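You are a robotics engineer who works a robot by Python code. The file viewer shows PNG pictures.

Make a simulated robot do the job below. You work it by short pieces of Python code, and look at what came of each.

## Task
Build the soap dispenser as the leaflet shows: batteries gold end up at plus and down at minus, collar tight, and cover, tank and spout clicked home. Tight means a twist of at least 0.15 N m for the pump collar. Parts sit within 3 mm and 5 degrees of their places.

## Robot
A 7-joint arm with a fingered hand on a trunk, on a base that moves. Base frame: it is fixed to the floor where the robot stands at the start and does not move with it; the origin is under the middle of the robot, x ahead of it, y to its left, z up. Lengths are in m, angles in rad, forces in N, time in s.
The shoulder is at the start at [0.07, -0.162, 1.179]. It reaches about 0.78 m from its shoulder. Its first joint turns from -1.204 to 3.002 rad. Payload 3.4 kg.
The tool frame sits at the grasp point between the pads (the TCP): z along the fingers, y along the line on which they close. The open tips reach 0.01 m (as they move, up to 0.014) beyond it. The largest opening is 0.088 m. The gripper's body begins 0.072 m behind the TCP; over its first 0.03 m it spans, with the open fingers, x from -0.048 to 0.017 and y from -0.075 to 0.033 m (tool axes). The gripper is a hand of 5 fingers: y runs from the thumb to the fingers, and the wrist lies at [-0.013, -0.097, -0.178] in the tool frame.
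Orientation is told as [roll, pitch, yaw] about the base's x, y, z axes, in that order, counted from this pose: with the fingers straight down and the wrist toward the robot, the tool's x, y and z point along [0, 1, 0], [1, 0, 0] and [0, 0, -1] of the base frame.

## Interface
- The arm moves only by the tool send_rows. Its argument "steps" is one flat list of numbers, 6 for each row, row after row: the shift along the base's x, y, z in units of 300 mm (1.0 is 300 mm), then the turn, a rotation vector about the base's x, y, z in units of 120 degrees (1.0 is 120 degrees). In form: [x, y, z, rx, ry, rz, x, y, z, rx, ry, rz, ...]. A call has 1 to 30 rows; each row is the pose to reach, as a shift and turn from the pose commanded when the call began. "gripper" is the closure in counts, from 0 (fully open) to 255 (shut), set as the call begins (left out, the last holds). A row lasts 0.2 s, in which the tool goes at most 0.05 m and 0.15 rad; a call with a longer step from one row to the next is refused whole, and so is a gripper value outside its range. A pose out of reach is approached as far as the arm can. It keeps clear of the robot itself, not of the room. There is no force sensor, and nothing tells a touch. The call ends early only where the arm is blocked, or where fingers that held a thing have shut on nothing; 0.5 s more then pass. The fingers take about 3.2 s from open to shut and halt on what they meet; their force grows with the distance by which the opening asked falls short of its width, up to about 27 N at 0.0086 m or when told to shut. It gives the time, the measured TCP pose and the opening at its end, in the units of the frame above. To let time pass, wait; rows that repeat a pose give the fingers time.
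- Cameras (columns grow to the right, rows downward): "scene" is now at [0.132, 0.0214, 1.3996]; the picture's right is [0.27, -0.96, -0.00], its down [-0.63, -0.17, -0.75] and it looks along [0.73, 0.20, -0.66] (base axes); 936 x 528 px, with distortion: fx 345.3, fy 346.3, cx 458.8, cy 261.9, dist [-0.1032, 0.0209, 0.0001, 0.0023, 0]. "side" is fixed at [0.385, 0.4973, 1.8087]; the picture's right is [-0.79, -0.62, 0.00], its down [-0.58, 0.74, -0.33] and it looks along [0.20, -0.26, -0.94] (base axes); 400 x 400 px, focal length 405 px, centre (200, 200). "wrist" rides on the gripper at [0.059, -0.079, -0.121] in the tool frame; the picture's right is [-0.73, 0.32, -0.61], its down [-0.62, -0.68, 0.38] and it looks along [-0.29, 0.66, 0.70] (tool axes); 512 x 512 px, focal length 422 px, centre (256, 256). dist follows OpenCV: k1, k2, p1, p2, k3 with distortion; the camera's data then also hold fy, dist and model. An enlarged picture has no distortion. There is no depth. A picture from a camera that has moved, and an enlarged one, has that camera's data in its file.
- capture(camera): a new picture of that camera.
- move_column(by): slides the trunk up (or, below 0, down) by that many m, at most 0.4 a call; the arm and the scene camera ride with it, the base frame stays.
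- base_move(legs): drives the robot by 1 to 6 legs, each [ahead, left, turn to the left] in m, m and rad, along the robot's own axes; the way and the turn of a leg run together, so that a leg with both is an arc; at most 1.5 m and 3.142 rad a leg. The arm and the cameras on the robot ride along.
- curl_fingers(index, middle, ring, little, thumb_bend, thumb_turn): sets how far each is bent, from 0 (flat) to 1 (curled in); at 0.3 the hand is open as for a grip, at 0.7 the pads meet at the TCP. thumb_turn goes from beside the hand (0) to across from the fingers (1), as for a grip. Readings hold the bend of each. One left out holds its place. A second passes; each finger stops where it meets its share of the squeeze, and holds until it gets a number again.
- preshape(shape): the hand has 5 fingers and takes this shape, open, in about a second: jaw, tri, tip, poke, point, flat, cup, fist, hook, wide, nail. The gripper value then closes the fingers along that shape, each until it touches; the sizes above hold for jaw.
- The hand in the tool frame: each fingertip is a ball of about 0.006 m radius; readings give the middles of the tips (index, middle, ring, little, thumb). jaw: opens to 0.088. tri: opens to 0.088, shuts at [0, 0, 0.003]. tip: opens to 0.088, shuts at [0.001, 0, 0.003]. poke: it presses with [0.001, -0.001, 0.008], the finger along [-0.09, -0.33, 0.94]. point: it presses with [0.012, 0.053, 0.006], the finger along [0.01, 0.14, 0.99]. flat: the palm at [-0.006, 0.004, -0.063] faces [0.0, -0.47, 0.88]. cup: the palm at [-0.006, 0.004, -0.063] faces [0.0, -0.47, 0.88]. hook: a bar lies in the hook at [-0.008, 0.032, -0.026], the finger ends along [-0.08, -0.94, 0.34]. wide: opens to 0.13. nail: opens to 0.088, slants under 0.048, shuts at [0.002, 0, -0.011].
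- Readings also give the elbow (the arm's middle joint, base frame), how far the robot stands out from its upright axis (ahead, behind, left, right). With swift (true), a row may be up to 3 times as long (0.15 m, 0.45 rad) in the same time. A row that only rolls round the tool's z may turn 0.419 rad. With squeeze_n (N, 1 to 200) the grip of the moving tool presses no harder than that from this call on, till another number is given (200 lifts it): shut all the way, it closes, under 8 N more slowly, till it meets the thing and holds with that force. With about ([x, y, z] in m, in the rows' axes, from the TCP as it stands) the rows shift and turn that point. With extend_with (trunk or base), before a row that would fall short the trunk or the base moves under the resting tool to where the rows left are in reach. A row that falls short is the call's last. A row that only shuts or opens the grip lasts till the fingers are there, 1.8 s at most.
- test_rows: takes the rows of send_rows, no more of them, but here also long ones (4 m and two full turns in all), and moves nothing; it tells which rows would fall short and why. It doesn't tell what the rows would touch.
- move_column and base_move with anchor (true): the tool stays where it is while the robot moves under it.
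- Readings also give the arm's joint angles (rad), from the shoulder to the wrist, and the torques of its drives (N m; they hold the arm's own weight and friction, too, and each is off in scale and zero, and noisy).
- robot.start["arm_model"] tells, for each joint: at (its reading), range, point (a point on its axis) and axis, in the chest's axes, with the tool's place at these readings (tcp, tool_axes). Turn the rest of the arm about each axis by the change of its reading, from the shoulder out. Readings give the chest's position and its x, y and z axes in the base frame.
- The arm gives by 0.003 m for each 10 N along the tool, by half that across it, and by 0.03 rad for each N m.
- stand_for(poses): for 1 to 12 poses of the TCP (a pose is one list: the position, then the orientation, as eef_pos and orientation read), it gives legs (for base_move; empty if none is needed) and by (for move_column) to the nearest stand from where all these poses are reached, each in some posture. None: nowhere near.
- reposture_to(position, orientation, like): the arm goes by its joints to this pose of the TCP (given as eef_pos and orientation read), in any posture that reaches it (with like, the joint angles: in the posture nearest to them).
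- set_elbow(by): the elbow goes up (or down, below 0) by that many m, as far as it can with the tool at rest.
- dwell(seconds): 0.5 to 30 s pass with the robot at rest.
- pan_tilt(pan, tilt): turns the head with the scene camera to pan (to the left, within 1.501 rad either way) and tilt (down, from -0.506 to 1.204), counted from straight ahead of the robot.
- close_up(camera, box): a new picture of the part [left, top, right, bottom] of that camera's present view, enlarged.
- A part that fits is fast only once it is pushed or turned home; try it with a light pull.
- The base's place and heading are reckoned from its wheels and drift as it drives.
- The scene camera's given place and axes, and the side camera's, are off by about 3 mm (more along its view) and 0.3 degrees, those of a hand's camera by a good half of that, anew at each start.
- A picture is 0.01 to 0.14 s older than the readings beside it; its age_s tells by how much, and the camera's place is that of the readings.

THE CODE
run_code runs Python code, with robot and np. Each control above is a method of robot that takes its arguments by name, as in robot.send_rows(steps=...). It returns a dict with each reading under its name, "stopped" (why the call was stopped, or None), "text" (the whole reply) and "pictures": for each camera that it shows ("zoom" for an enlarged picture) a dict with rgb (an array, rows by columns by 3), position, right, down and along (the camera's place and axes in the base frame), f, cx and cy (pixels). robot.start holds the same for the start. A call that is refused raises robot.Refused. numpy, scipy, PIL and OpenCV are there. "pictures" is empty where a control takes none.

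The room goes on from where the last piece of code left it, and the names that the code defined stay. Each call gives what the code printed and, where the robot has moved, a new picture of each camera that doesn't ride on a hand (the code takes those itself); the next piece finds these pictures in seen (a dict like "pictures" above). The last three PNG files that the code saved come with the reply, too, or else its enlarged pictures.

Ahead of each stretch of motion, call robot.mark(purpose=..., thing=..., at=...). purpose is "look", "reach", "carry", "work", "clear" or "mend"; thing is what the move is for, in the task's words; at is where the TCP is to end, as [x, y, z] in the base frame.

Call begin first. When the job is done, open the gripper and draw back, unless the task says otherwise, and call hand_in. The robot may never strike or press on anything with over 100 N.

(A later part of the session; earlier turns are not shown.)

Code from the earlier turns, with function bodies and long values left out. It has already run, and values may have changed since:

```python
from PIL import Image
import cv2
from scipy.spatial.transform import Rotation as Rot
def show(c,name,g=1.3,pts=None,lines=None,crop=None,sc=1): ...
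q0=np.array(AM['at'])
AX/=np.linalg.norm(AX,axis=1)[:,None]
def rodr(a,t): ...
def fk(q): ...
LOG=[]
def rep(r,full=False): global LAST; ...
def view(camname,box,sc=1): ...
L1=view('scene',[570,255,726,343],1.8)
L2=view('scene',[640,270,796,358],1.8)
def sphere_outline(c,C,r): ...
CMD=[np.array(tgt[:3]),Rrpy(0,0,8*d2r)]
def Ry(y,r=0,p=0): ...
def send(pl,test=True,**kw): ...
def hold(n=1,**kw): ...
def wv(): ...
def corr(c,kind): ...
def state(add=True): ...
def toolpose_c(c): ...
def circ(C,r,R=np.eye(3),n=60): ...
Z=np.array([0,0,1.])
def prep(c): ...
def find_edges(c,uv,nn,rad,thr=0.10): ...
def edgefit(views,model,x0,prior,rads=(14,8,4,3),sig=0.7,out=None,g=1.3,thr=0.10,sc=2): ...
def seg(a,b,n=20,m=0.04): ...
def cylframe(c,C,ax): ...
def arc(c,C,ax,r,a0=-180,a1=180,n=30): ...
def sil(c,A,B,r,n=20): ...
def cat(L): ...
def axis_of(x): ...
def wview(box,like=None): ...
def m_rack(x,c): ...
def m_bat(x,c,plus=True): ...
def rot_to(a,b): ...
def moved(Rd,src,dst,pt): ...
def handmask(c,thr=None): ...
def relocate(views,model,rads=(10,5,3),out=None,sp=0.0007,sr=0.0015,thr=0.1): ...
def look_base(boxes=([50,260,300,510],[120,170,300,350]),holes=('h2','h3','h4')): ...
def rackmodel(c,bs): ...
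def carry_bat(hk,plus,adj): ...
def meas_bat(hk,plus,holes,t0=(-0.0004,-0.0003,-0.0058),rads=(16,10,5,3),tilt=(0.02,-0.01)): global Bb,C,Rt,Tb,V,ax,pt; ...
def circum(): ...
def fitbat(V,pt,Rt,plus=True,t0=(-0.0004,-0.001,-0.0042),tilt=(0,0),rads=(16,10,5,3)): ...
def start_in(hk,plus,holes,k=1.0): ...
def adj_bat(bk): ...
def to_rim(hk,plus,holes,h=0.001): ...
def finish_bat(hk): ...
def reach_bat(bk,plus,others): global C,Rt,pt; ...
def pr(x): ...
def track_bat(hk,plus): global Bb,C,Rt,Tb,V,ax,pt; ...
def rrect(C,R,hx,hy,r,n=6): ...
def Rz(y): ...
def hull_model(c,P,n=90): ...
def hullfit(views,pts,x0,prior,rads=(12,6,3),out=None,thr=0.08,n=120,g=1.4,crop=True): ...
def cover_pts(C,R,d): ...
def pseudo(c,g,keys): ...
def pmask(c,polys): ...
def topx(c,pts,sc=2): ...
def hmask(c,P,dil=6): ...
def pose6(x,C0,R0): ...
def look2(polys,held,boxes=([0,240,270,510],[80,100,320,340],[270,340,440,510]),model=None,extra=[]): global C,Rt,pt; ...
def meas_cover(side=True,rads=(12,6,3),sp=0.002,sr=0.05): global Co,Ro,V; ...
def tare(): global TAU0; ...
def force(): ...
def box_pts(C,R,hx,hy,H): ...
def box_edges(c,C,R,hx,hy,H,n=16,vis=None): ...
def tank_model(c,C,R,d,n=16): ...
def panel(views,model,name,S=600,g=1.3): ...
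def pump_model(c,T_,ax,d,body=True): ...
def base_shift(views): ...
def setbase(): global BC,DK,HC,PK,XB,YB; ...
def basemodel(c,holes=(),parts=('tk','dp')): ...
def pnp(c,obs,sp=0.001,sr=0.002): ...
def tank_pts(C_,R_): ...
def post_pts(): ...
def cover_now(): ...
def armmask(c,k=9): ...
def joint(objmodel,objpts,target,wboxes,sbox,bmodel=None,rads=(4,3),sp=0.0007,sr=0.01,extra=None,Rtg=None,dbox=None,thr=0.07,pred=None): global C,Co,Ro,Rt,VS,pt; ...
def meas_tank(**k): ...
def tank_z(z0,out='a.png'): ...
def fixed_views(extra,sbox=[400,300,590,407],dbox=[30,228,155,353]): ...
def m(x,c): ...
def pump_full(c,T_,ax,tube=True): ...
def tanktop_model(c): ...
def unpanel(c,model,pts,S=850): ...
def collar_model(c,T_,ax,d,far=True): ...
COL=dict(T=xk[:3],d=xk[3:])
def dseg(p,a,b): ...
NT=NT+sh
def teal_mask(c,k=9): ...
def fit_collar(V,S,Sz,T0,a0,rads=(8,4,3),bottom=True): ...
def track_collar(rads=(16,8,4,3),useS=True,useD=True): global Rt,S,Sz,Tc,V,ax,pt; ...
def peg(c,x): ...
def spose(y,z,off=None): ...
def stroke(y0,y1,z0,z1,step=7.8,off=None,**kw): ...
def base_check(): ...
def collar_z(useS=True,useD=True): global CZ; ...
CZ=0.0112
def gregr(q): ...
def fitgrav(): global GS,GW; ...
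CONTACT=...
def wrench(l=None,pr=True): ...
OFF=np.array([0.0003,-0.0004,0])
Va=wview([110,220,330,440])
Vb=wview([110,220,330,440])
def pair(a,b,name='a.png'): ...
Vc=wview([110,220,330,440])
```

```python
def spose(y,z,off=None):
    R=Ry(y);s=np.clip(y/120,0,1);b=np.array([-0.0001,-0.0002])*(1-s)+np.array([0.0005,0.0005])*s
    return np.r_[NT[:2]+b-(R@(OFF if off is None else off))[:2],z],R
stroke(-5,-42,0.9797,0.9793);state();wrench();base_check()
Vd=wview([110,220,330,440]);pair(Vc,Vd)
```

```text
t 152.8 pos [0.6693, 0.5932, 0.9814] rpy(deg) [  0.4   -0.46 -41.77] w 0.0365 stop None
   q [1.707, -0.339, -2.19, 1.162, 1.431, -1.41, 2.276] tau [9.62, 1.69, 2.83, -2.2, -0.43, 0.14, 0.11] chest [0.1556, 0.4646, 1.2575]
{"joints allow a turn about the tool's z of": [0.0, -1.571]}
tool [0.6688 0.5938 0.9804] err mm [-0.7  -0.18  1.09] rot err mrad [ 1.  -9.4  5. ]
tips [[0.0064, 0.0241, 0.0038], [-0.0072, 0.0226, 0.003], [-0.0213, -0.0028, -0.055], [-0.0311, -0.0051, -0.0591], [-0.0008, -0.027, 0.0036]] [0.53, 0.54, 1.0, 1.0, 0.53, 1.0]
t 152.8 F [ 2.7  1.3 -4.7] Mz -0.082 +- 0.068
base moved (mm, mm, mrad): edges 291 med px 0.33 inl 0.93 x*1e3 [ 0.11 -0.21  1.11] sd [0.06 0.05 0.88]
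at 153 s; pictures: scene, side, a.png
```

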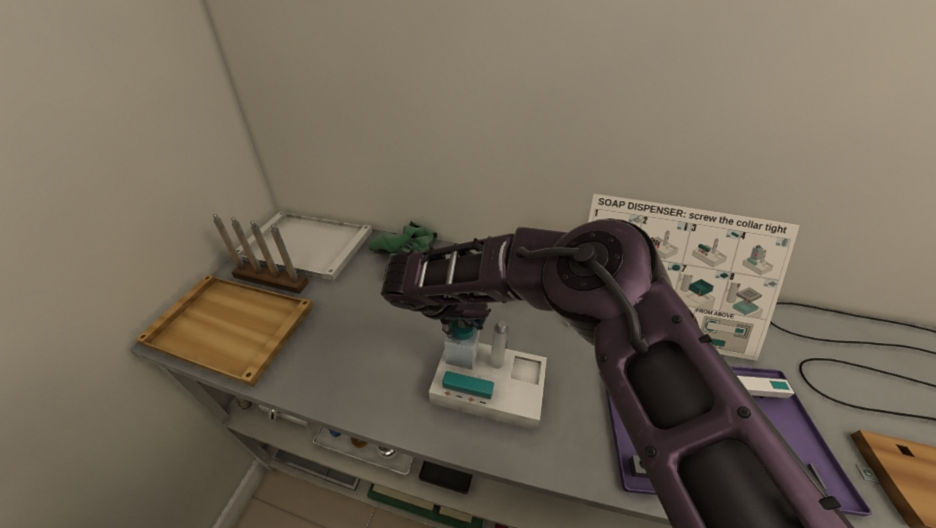

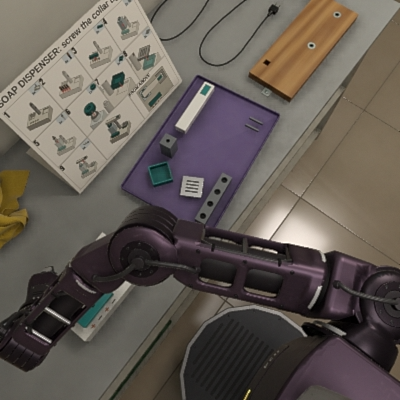

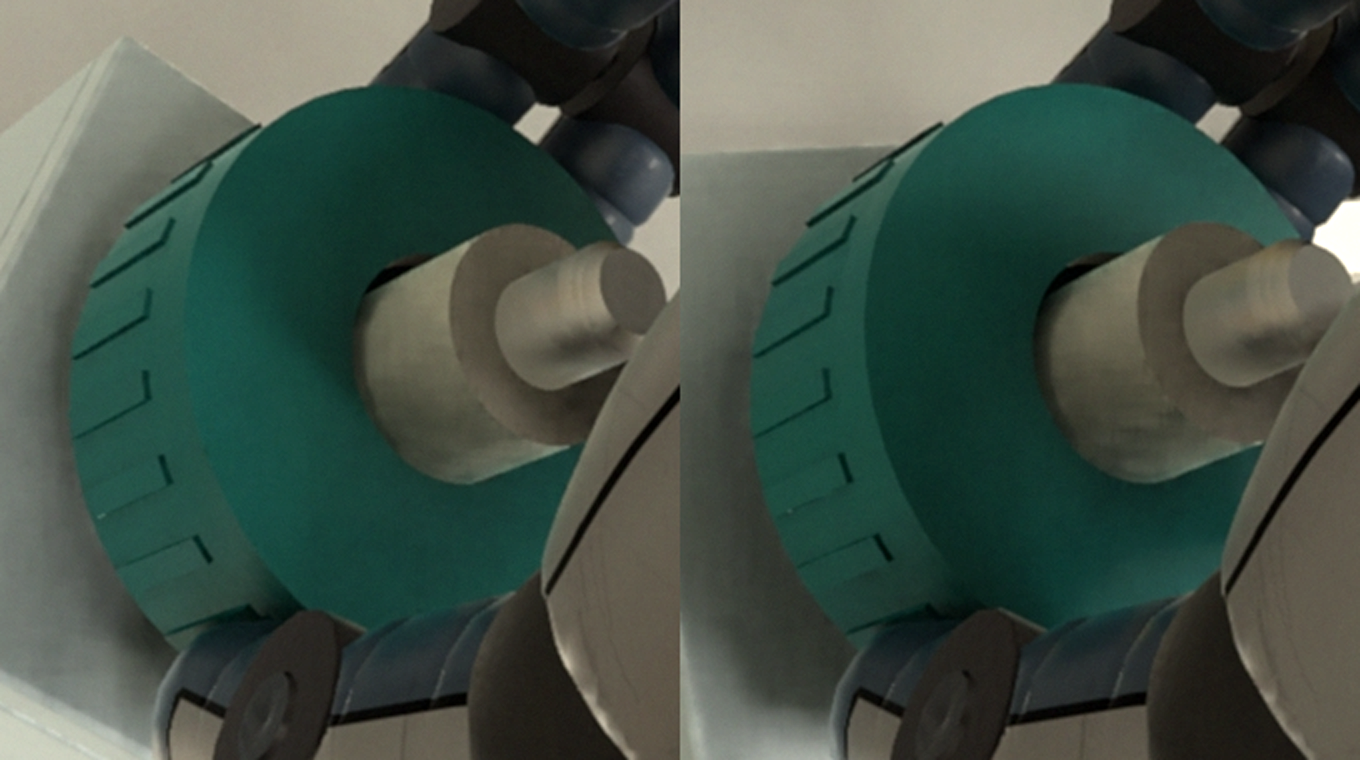

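```python
send([spose(-42,0.981)]*5,gripper=80,test=False)
stroke(-42,115,0.981,0.9818,step=8.4,off=np.zeros(3));state();wrench()
CZ=0.0106;V=collar_z()
```

```text
t 154.3 pos [0.669, 0.5941, 0.9798] rpy(deg) [ -0.06  -0.11 -41.94] w 0.0623 stop None
   q [1.705, -0.34, -2.187, 1.154, 1.436, -1.415, 2.267] tau [11.29, 2.13, 3.31, -2.04, -0.34, -0.27, 0.03] chest [0.1572, 0.4656, 1.2592]
{"joints allow a turn about the tool's z of": [0.0, -1.571]}
t 158.8 pos [0.6695, 0.5953, 0.9823] rpy(deg) [  0.    -0.23 115.11] w 0.0623 stop None
   q [1.398, -0.009, -1.628, 0.831, 2.115, -1.196, -1.326] tau [12.91, 0.27, 4.24, 0.4, 0.42, 0.15, 0.09] chest [0.1574, 0.4652, 1.259]
{"joints allow a turn about the tool's z of": [0.698, -0.175]}
tool [0.6697 0.5942 0.983 ] err mm [-0.3  -0.98  1.22] rot err mrad [ 2.6  1.9 -0.5]
tips [[0.0066, 0.0368, 0.0042], [-0.0076, 0.0358, 0.0028], [-0.0207, -0.0059, -0.047], [-0.0313, -0.0074, -0.0529], [-0.0005, -0.0379, 0.0028]] [0.42, 0.43, 0.95, 0.96, 0.41, 0.99]
t 158.8 F [-0.6  0.1  0.1] Mz -0.082 +- 0.073
edges 189 med px 0.47 inl 0.85 x*1e3 [ 0.11 -0.16 10.65] sd [0.14 0.07 0.23]
collar top above neck mm 10.65
at 159 s; pictures: scene, side, a.png
```

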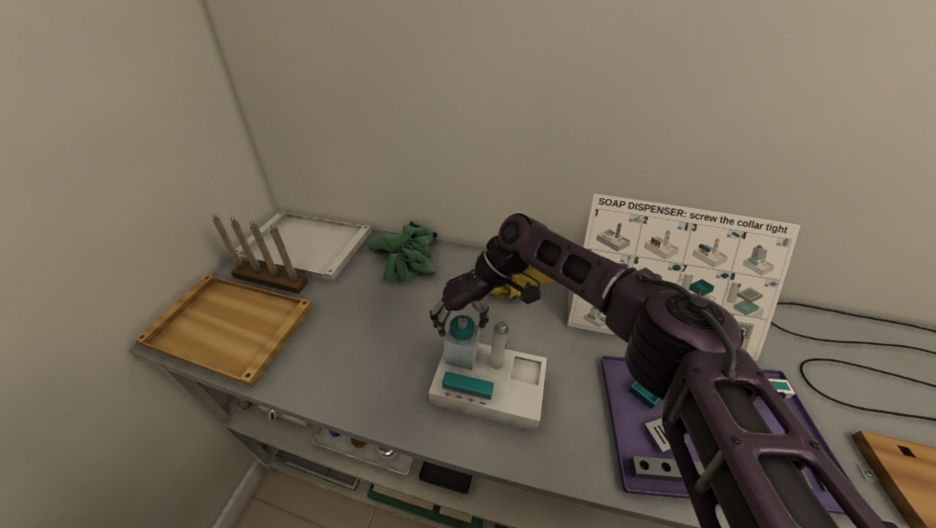

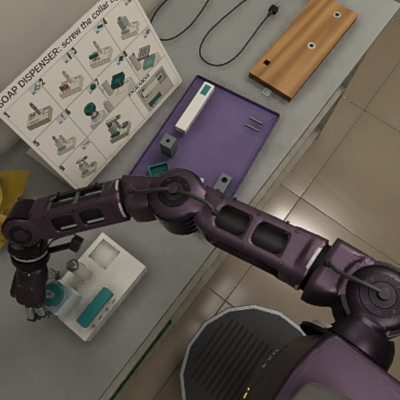

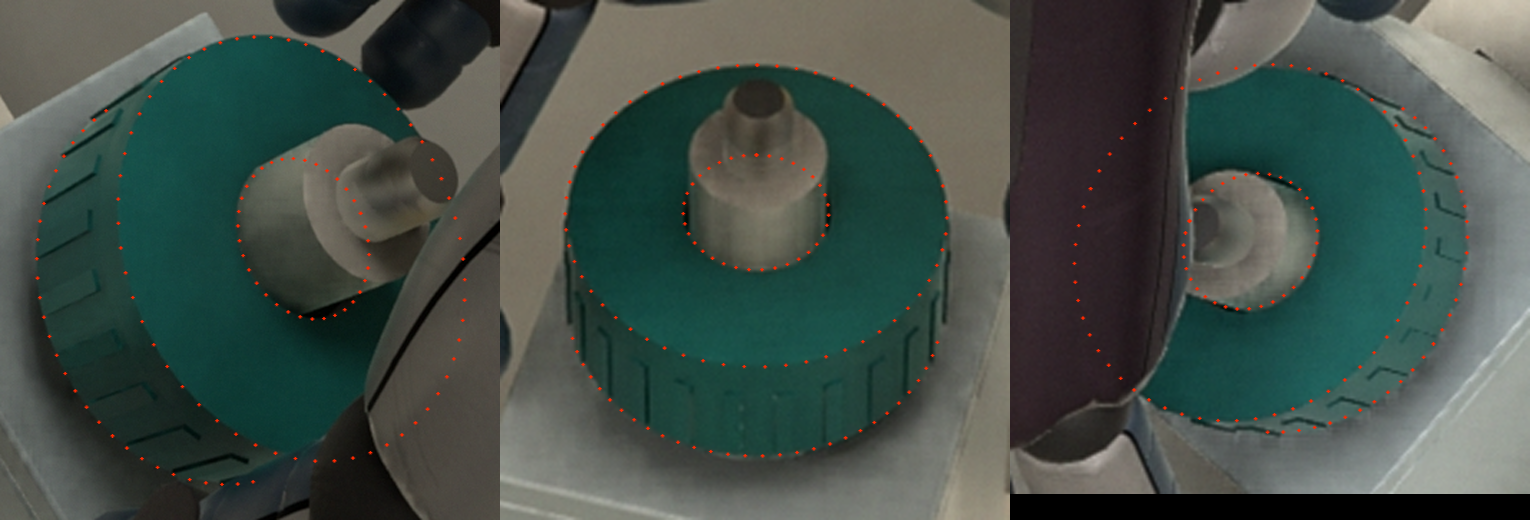

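```python
show(L1,'a.png',1.5,crop=[670,490,1080,870],sc=3.5)
show(L2,'b.png',1.5,crop=[560,450,1220,870],sc=2.2)
```

```text
at 159 s; pictures: a.png, b.png
```

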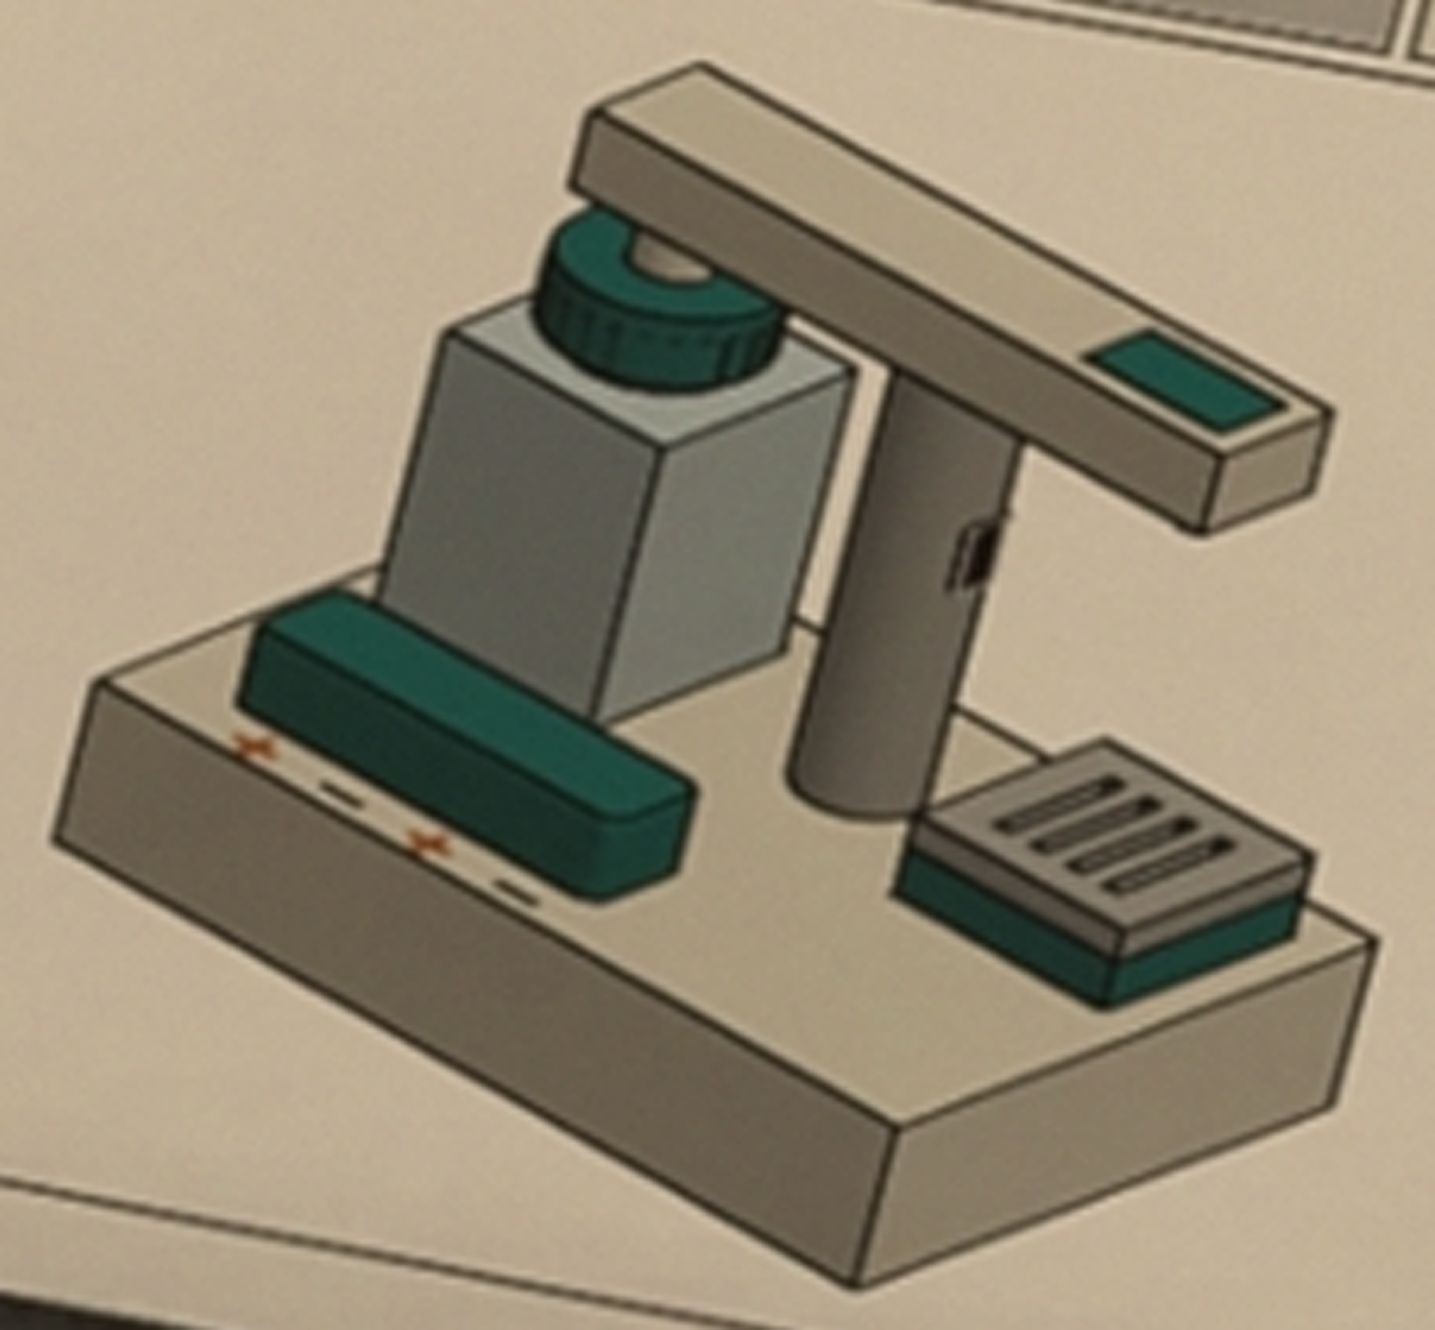

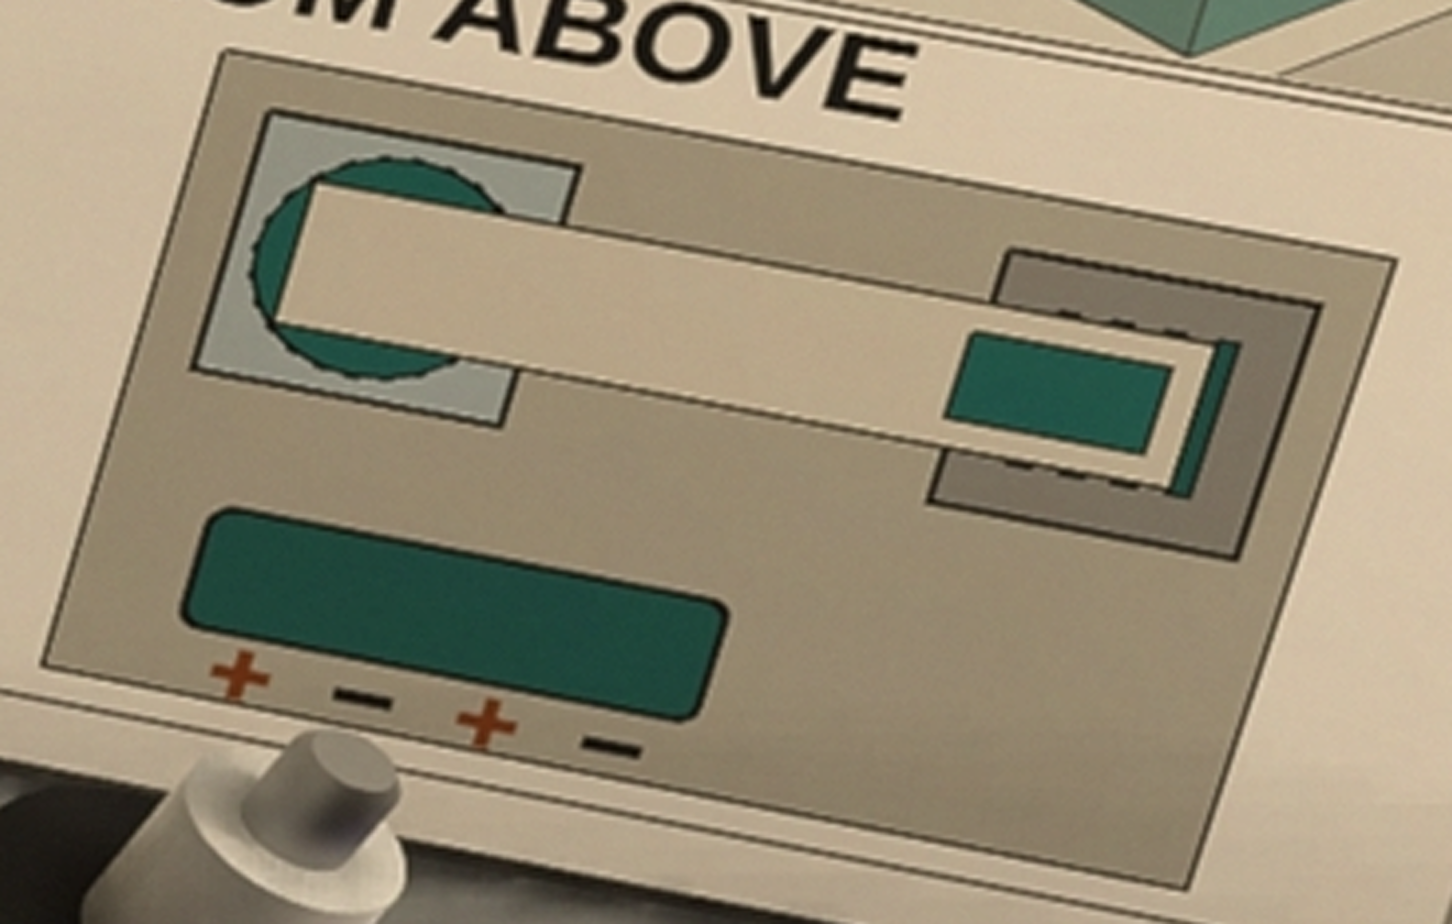

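```python
robot.mark(purpose='work',thing='screw the collar tight',at=[float(NT[0]),float(NT[1]),0.979])
z=NT[2]+CZ-0.0055
send([spose(115,z)]*7,gripper=255,squeeze_n=11,test=False)
state();wrench();Va=wview([110,220,330,440])
stroke(115,-42,z-0.001,z-0.004)
state();wrench();Vb=wview([110,220,330,440]);base_check()
pair(Va,Vb)
```

```text
t 161.8 pos [0.6696, 0.5956, 0.9822] rpy(deg) [  0.06  -0.23 114.94] w 0.0384 stop None
   q [1.398, -0.009, -1.628, 0.833, 2.114, -1.194, -1.325] tau [13.41, 0.54, 4.11, -0.21, 0.27, 0.04, 0.05] chest [0.1574, 0.4654, 1.259]
{"joints allow a turn about the tool's z of": [0.698, -0.175]}
tool [0.6698 0.5943 0.9829] err mm [-0.28 -1.35  0.47] rot err mrad [ 3.9  2.4 -2.3]
tips [[0.007, 0.0251, 0.0025], [-0.0068, 0.0251, 0.0033], [-0.0209, -0.0052, -0.0542], [-0.0305, -0.0052, -0.0588], [-0.0008, -0.0276, 0.0027]] [0.53, 0.53, 1.0, 1.0, 0.53, 1.0]
t 161.8 F [ 0.3 -1.2  0.6] Mz -0.009 +- 0.073
t 166.6 pos [0.6702, 0.5935, 0.9804] rpy(deg) [  0.34  -0.17 -42.17] w 0.0382 stop None
   q [1.7, -0.335, -2.175, 1.157, 1.424, -1.424, 2.274] tau [9.64, 1.9, 2.75, -1.72, -0.19, -0.23, 0.11] chest [0.1566, 0.4662, 1.2591]
{"joints allow a turn about the tool's z of": [0.0, -1.571]}
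tool [0.6702 0.5938 0.9801] err mm [ 0.65 -0.22  1.63] rot err mrad [ 1.9 -3.9 -2.1]
tips [[0.0072, 0.0236, 0.0032], [-0.0073, 0.0245, 0.0028], [-0.0222, -0.0026, -0.0551], [-0.0316, -0.0035, -0.0584], [-0.0003, -0.0272, 0.0022]] [0.53, 0.54, 1.0, 1.0, 0.54, 1.0]
t 166.6 F [ 0.7 -0.2 -3.7] Mz -0.113 +- 0.068
base moved (mm, mm, mrad): edges 288 med px 0.28 inl 0.94 x*1e3 [ 0.1  -0.21  1.23] sd [0.06 0.05 0.88]
at 167 s; pictures: scene, side, a.png
```

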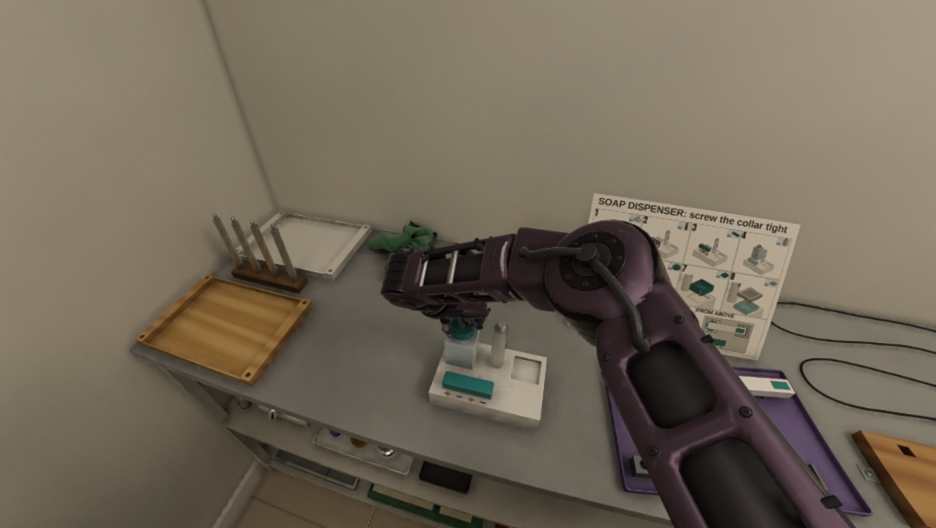

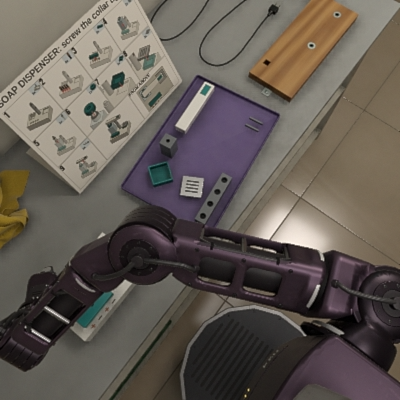

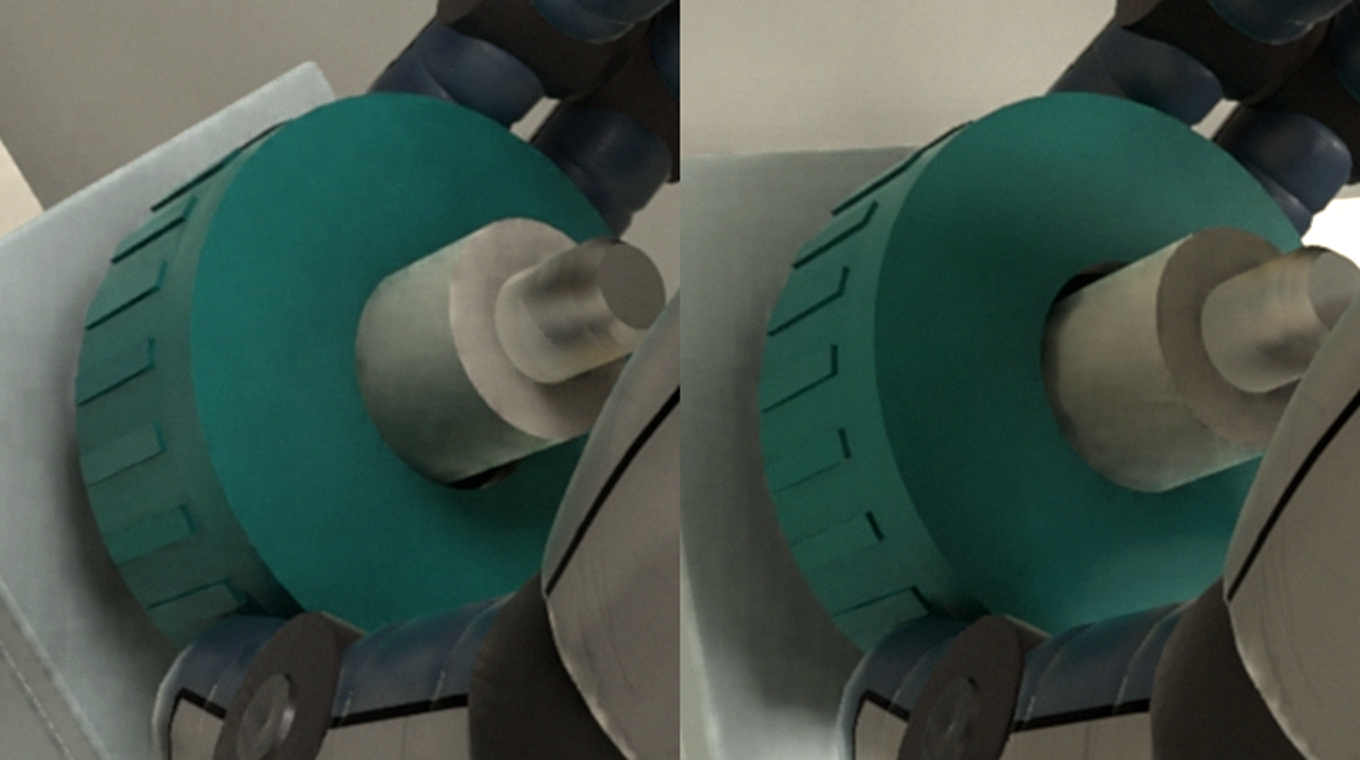

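```python
z=NT[2]+CZ-0.0012-0.0055
send([spose(-42,z)]*5,gripper=80,test=False)
stroke(-42,115,z,z,step=8.4,off=np.zeros(3))
CZ=CZ-0.0012
V=collar_z()
```

```text
t 168.1 pos [0.6696, 0.5944, 0.9825] rpy(deg) [  0.06  -0.06 -42.17] w 0.0604 stop None
   q [1.716, -0.342, -2.196, 1.159, 1.45, -1.408, 2.274] tau [11.11, 1.69, 3.38, -2.11, -0.35, -0.27, 0.04] chest [0.158, 0.4663, 1.2586]
{"joints allow a turn about the tool's z of": [0.0, -1.571]}
t 172.5 pos [0.6705, 0.5957, 0.9801] rpy(deg) [ -0.11  -0.23 114.94] w 0.0604 stop None
   q [1.393, -0.01, -1.627, 0.824, 2.114, -1.194, -1.332] tau [12.91, -0.44, 4.36, -0.12, 0.43, 0.03, 0.03] chest [0.1583, 0.4661, 1.2586]
{"joints allow a turn about the tool's z of": [0.698, -0.175]}
edges 195 med px 0.43 inl 0.87 x*1e3 [0.14 0.01 9.15] sd [0.14 0.07 0.23]
collar top above neck mm 9.15
at 173 s; pictures: scene, side, a.png
```

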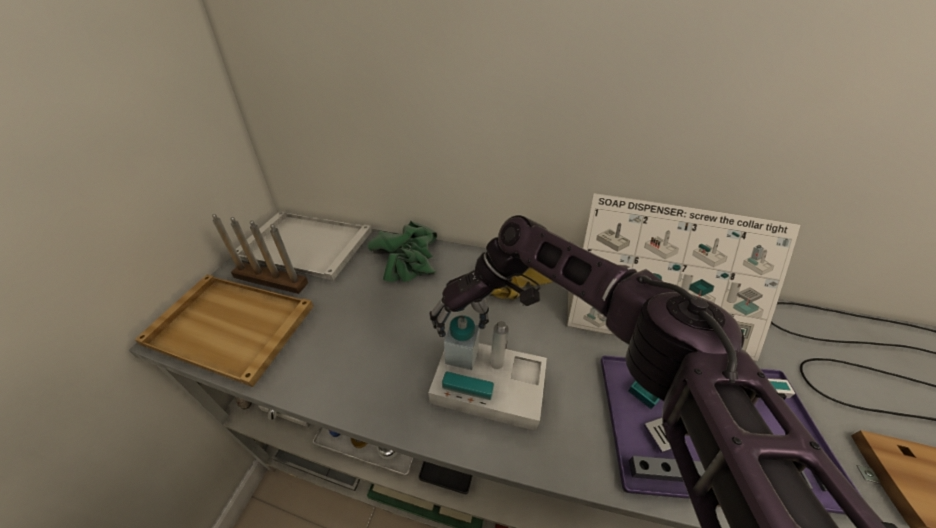

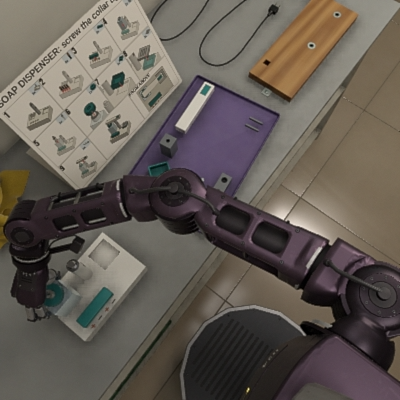

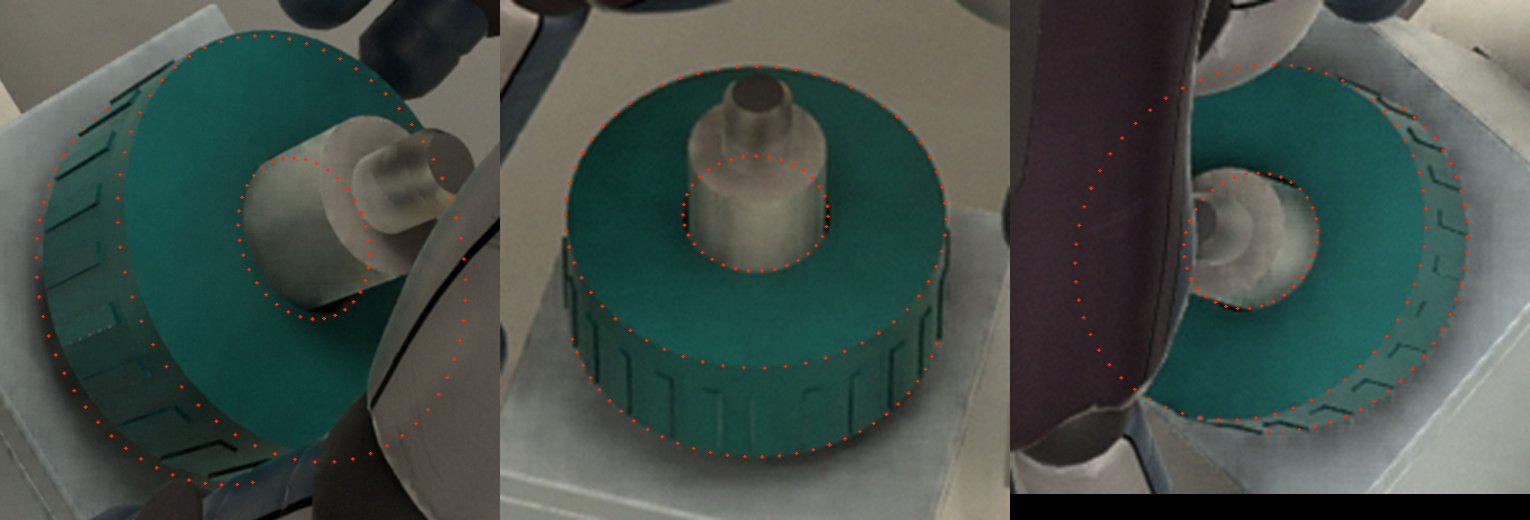

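```python
z=NT[2]+CZ-0.0055
send([spose(115,z)]*7,gripper=255,squeeze_n=11,test=False)
state();wrench();Va=wview([110,220,330,440])
ys=[115,62,10,-42];zs=[z-0.001,z-0.002,z-0.003,z-0.004]
for k in range(3):
    stroke(ys[k],ys[k+1],zs[k],zs[k+1])
    p,R=state();w=wrench();Vb=wview([110,220,330,440]);b=base_check()
    e=Rot.from_matrix(R@CMD[1].T).as_rotvec()[2]
    if w[5]<-0.2 or abs(b[2])>0.008 or e>0.006: print('stop at',ys[k+1]);break
pair(Va,Vb)
```

```text
t 175.1 pos [0.6706, 0.5956, 0.9801] rpy(deg) [  0.17  -0.17 114.82] w 0.0376 stop None
   q [1.393, -0.01, -1.628, 0.826, 2.112, -1.192, -1.326] tau [13.17, 0.2, 4.01, 0.1, 0.33, 0.08, 0.03] chest [0.1582, 0.4659, 1.2586]
{"joints allow a turn about the tool's z of": [0.698, -0.175]}
tool [0.6704 0.5942 0.9806] err mm [ 0.28 -1.47 -0.38] rot err mrad [ 2.4  2.6 -4.3]
tips [[0.0077, 0.0234, 0.0035], [-0.0075, 0.0239, 0.0033], [-0.0212, -0.0063, -0.054], [-0.0314, -0.0061, -0.0589], [-0.0004, -0.0269, 0.0029]] [0.53, 0.54, 1.0, 1.0, 0.53, 1.0]
t 175.1 F [-0.1 -0.5  0.1] Mz 0.007 +- 0.073
t 177.1 pos [0.6702, 0.5949, 0.9794] rpy(deg) [ 0.06 -0.17 62.05] w 0.0367 stop None
   q [1.651, 0.138, -2.058, 1.454, 1.484, -0.482, 0.354] tau [11.86, 0.84, 4.88, -1.78, -0.25, 0.27, 0.03] chest [0.1582, 0.4648, 1.2574]
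{"joints allow a turn about the tool's z of": [0.0, 0.0]}
tool [0.6699 0.5952 0.9776] err mm [-0.28  0.07 -1.37] rot err mrad [ 3.6 -1.5  0.7]
tips [[0.0075, 0.0243, 0.003], [-0.0076, 0.0237, 0.003], [-0.0213, -0.0042, -0.0553], [-0.0311, -0.0043, -0.0599], [-0.0015, -0.0268, 0.0039]] [0.53, 0.54, 1.0, 1.0, 0.53, 1.0]
t 177.1 F [ 2.2  0.8 -1.4] Mz -0.059 +- 0.078
base moved (mm, mm, mrad): edges 386 med px 0.37 inl 0.96 x*1e3 [-0.12 -0.22  0.87] sd [0.06 0.05 0.88]
t 179.1 pos [0.6715, 0.5952, 0.9782] rpy(deg) [ 0.11 -0.11  9.74] w 0.0368 stop None
   q [1.559, 0.033, -1.922, 1.555, 0.864, -1.166, 1.627] tau [10.04, 1.31, 3.75, -0.8, -0.04, -0.35, -0.04] chest [0.157, 0.4644, 1.261]
{"joints allow a turn about the tool's z of": [1.047, -0.873]}
tool [0.6707 0.5955 0.9785] err mm [0.74 1.17 0.58] rot err mrad [ 4.2 -2.5 -5.9]
tips [[0.0076, 0.0238, 0.0042], [-0.0076, 0.0237, 0.003], [-0.0213, -0.0042, -0.0553], [-0.0311, -0.0043, -0.0599], [-0.0007, -0.025, 0.0028]] [0.53, 0.54, 1.0, 1.0, 0.54, 1.0]
t 179.1 F [ 0.5 -1.5 -3.4] Mz -0.003 +- 0.065
base moved (mm, mm, mrad): edges 302 med px 0.3 inl 0.99 x*1e3 [-0.08 -0.11  0.95] sd [0.06 0.05 0.89]
t 181.0 pos [0.6715, 0.5955, 0.9778] rpy(deg) [ -0.17   0.06 -42.23] w 0.0367 stop None
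   q [1.689, -0.339, -2.176, 1.143, 1.426, -1.426, 2.265] tau [9.74, 1.26, 3.13, -1.62, 0.06, -0.33, -0.04] chest [0.1576, 0.4657, 1.2586]
{"joints allow a turn about the tool's z of": [0.0, -1.571]}
tool [0.6708 0.5949 0.9782] err mm [1.25 0.91 1.2 ] rot err mrad [ 1.2  0.7 -6.7]
tips [[0.0076, 0.0238, 0.0042], [-0.0077, 0.0251, 0.0028], [-0.0213, -0.0042, -0.0553], [-0.0311, -0.0043, -0.0599], [-0.0026, -0.0255, 0.0016]] [0.53, 0.53, 1.0, 1.0, 0.54, 1.0]
t 181.0 F [-0.7 -0.3 -2.2] Mz -0.064 +- 0.067
base moved (mm, mm, mrad): edges 289 med px 0.32 inl 0.98 x*1e3 [ 0.08 -0.01  1.21] sd [0.06 0.05 0.88]
at 181 s; pictures: scene, side, a.png
```

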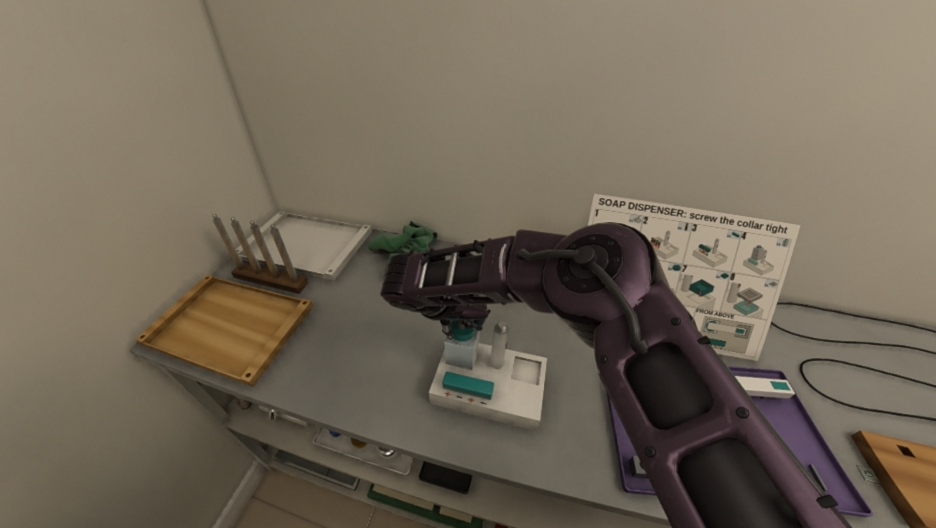

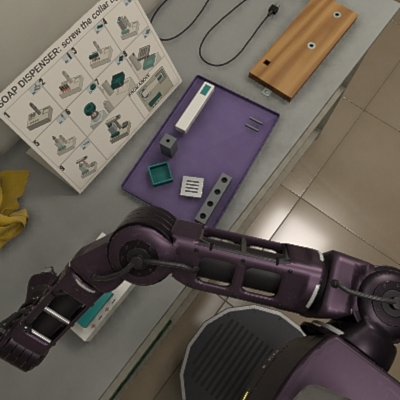

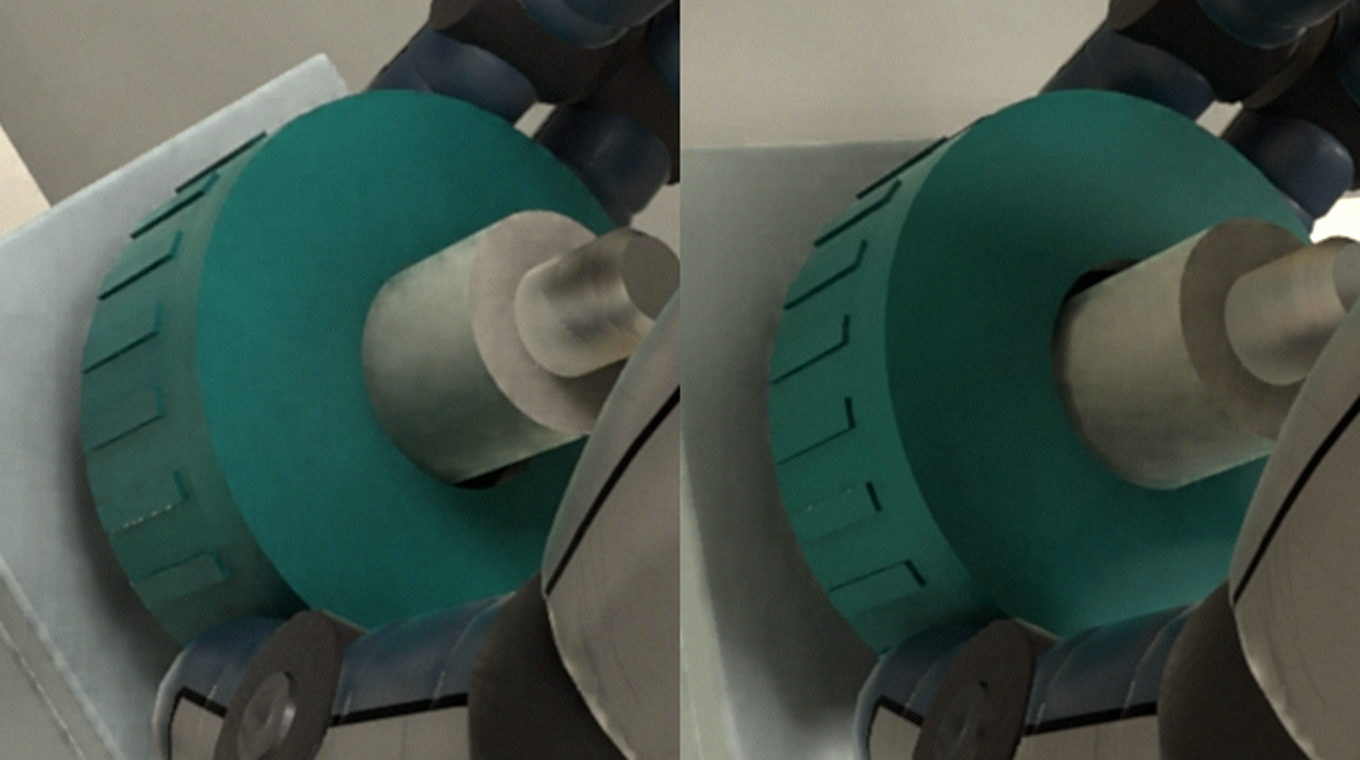

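```python
z=NT[2]+CZ-0.0012-0.005
send([spose(-42,z)]*5,gripper=80,test=False)
stroke(-42,115,z,z,step=8.4,off=np.zeros(3))
CZ=CZ-0.0012
V=collar_z()
```

```text
t 182.5 pos [0.669, 0.5949, 0.9805] rpy(deg) [ -0.17   0.23 -42.06] w 0.0624 stop None
   q [1.717, -0.344, -2.196, 1.155, 1.459, -1.407, 2.265] tau [11.15, 1.95, 3.19, -1.99, -0.37, -0.25, 0.05] chest [0.1577, 0.4651, 1.2582]
{"joints allow a turn about the tool's z of": [0.0, -1.571]}
t 187.1 pos [0.6702, 0.596, 0.9802] rpy(deg) [  0.06   0.   115.11] w 0.0623 stop None
   q [1.405, -0.016, -1.655, 0.824, 2.138, -1.183, -1.333] tau [13.38, 0.34, 3.87, 0.0, 0.39, 0.15, 0.07] chest [0.1573, 0.4657, 1.2591]
{"joints allow a turn about the tool's z of": [0.698, -0.175]}
edges 189 med px 0.42 inl 0.83 x*1e3 [ 0.12 -0.15  7.93] sd [0.14 0.07 0.23]
collar top above neck mm 7.93
at 187 s; pictures: scene, side, a.png
```

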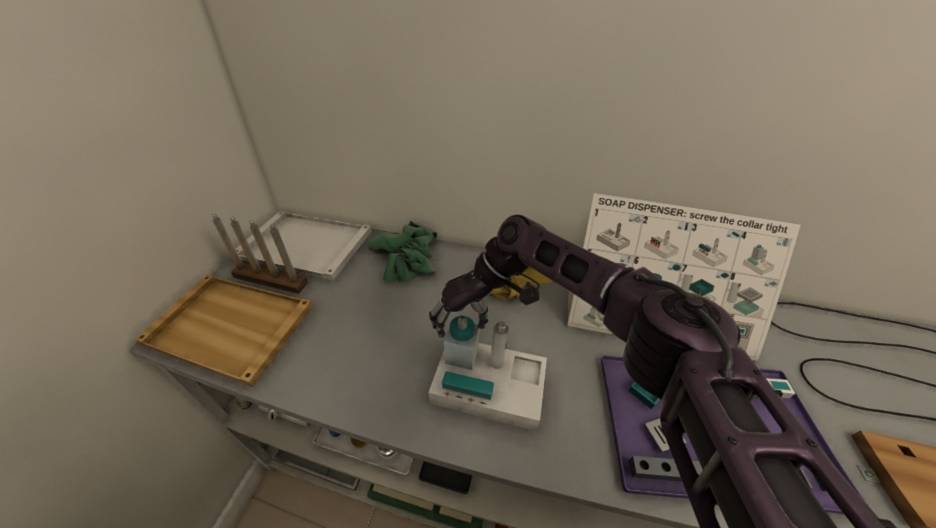

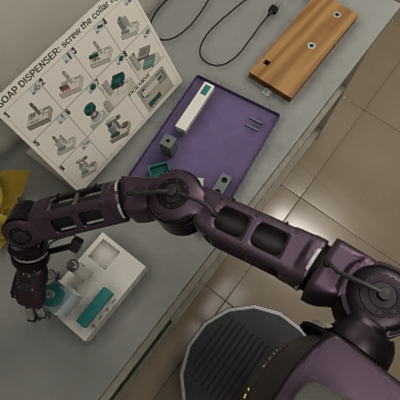

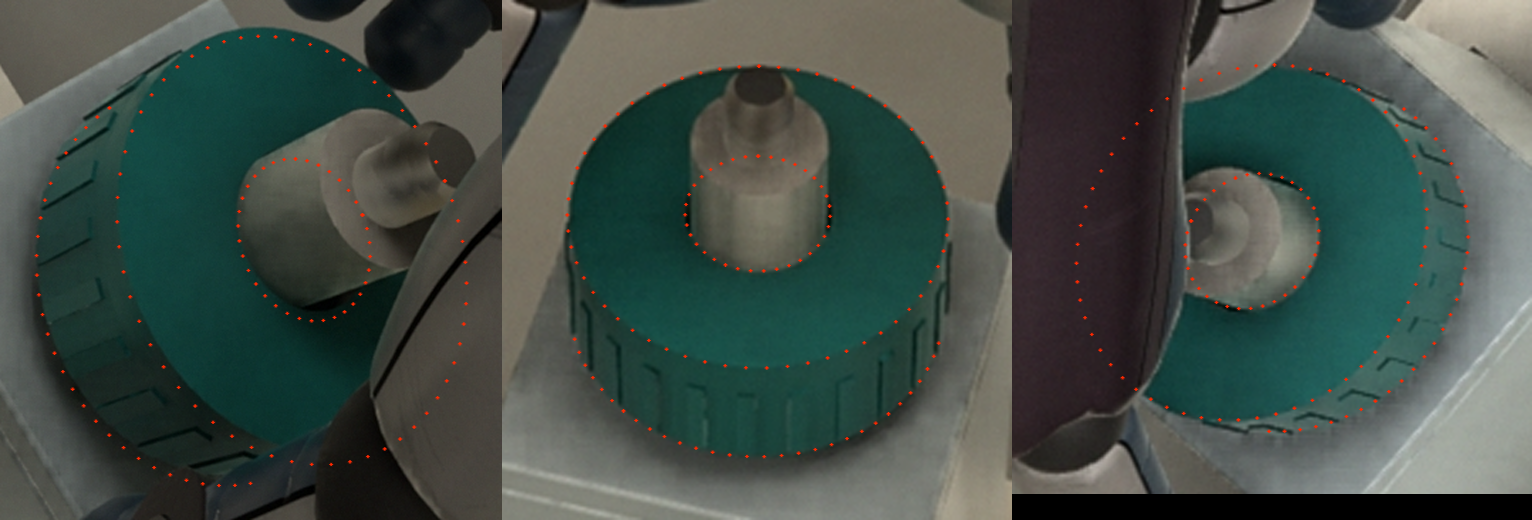

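```python
z=NT[2]+CZ-0.005
send([spose(115,z)]*7,gripper=255,squeeze_n=12,test=False)
state();wrench();Va=wview([110,220,330,440]);VS=[Va]
ys=[115,76,37,-2,-42];zs=np.linspace(z-0.0015,z-0.0045,5)
for k in range(4):
    stroke(ys[k],ys[k+1],zs[k],zs[k+1])
    p,R=state();w=wrench();Vb=wview([110,220,330,440]);VS.append(Vb);b=base_check()
    e=Rot.from_matrix(R@CMD[1].T).as_rotvec()[2]
    if w[5]<-0.18 or abs(b[2])>0.008 or e>0.006: print('stop at',ys[k+1]);break
Image.fromarray(np.clip(np.hstack([v['img'][80:460,100:440] for v in VS])*1.9,0,255).astype(np.uint8)).save('a.png')
```

```text
t 190.0 pos [0.6704, 0.596, 0.98] rpy(deg) [  0.06   0.11 114.99] w 0.0375 stop None
   q [1.405, -0.016, -1.655, 0.826, 2.135, -1.182, -1.332] tau [13.53, -0.02, 4.41, -0.07, 0.54, 0.06, 0.04] chest [0.1575, 0.4656, 1.2591]
{"joints allow a turn about the tool's z of": [0.698, -0.175]}
tool [0.669  0.5964 0.9797] err mm [-1.16  0.69 -0.51] rot err mrad [-1.9 -0.8 -0.6]
tips [[0.0081, 0.0235, 0.0032], [-0.0081, 0.0225, 0.004], [-0.0213, -0.0052, -0.0539], [-0.0321, -0.0054, -0.0592], [-0.0002, -0.0274, 0.0024]] [0.53, 0.54, 1.0, 1.0, 0.52, 1.0]
t 190.0 F [-0.1 -0.5  1.3] Mz 0.029 +- 0.073
t 191.9 pos [0.6694, 0.5965, 0.979] rpy(deg) [ 0.23 -0.11 76.15] w 0.0369 stop None
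   q [1.562, 0.161, -1.922, 1.344, 1.812, -0.59, -0.262] tau [11.64, 0.48, 4.33, 0.1, 0.32, -0.02, 0.15] chest [0.1595, 0.4654, 1.2567]
{"joints allow a turn about the tool's z of": [0.0, -0.873]}
tool [0.6698 0.5966 0.9788] err mm [-0.42  1.37  0.8 ] rot err mrad [4.  2.2 2.3]
tips [[0.0081, 0.0235, 0.0032], [-0.0084, 0.024, 0.0045], [-0.0207, -0.0035, -0.0549], [-0.0321, -0.0054, -0.0592], [-0.0008, -0.0269, 0.0023]] [0.53, 0.54, 1.0, 1.0, 0.55, 1.0]
t 191.9 F [-2.4 -1.3 -0.6] Mz -0.049 +- 0.079
base moved (mm, mm, mrad): edges 423 med px 0.2 inl 1.0 x*1e3 [-0.05 -0.02  1.07] sd [0.06 0.05 0.84]
t 193.8 pos [0.671, 0.5957, 0.9785] rpy(deg) [ 0.06  0.   37.07] w 0.0365 stop None
   q [1.6, 0.126, -1.976, 1.564, 0.963, -0.789, 1.155] tau [9.96, 1.08, 4.23, 0.07, 0.01, 0.15, 0.08] chest [0.1585, 0.4657, 1.26]
{"joints allow a turn about the tool's z of": [1.396, -0.349]}
tool [0.6699 0.5965 0.9793] err mm [-0.2   1.76  2.03] rot err mrad [ 1.5  0.3 -0.7]
tips [[0.0075, 0.025, 0.0045], [-0.0083, 0.0233, 0.0034], [-0.0207, -0.0035, -0.0549], [-0.0321, -0.0054, -0.0592], [0.0001, -0.0266, 0.0022]] [0.53, 0.54, 1.0, 1.0, 0.55, 1.0]
t 193.8 F [-1.2 -0.4 -2.9] Mz 0.000 +- 0.062
base moved (mm, mm, mrad): edges 312 med px 0.34 inl 0.97 x*1e3 [-0.03 -0.1   1.14] sd [0.06 0.05 0.9 ]
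t 195.7 pos [0.6708, 0.5957, 0.9781] rpy(deg) [ 0.29  0.06 -1.72] w 0.0357 stop None
   q [1.548, -0.019, -1.904, 1.51, 0.89, -1.302, 1.778] tau [9.55, 1.77, 3.45, -0.02, 0.33, -0.48, 0.06] chest [0.157, 0.4656, 1.2589]
{"joints allow a turn about the tool's z of": [0.698, -1.047]}
tool [0.6709 0.5954 0.9773] err mm [1.03 1.24 0.85] rot err mrad [ 3.5 -0.7  3. ]
tips [[0.0081, 0.0238, 0.0025], [-0.0071, 0.0237, 0.0045], [-0.0207, -0.0035, -0.0549], [-0.0321, -0.0054, -0.0592], [-0.0034, -0.026, 0.0013]] [0.54, 0.53, 1.0, 1.0, 0.55, 1.0]
t 195.7 F [-2.2 -2.8 -3.2] Mz -0.096 +- 0.066
base moved (mm, mm, mrad): edges 291 med px 0.28 inl 1.0 x*1e3 [-0.02 -0.15  0.86] sd [0.06 0.05 0.88]
t 197.5 pos [0.6669, 0.5917, 0.9777] rpy(deg) [ -0.06  -0.06 -41.71] w 0.0323 stop None
   q [1.7, -0.337, -2.192, 1.162, 1.431, -1.412, 2.271] tau [11.57, 0.53, 4.41, -3.12, -1.11, 1.0, 0.56] chest [0.1561, 0.4638, 1.2576]
{"joints allow a turn about the tool's z of": [0.0, -1.571]}
tool [0.6681 0.5891 0.9774] err mm [-1.44 -4.96  1.68] rot err mrad [-5.4 -0.3  4.5]
tips [[0.0073, 0.0248, 0.0034], [-0.0081, 0.0179, 0.0018], [-0.0207, -0.0035, -0.0549], [-0.0321, -0.0054, -0.0592], [-0.0033, -0.0236, 0.0018]] [0.53, 0.6, 1.0, 1.0, 0.56, 1.0]
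t 197.5 F [ 5.3  6.8 -2.5] Mz -0.329 +- 0.067
base moved (mm, mm, mrad): edges 288 med px 0.38 inl 0.94 x*1e3 [  2.06   4.46 -24.08] sd [0.07 0.05 0.93]
stop at -42
at 197 s; pictures: scene, side, a.png
```

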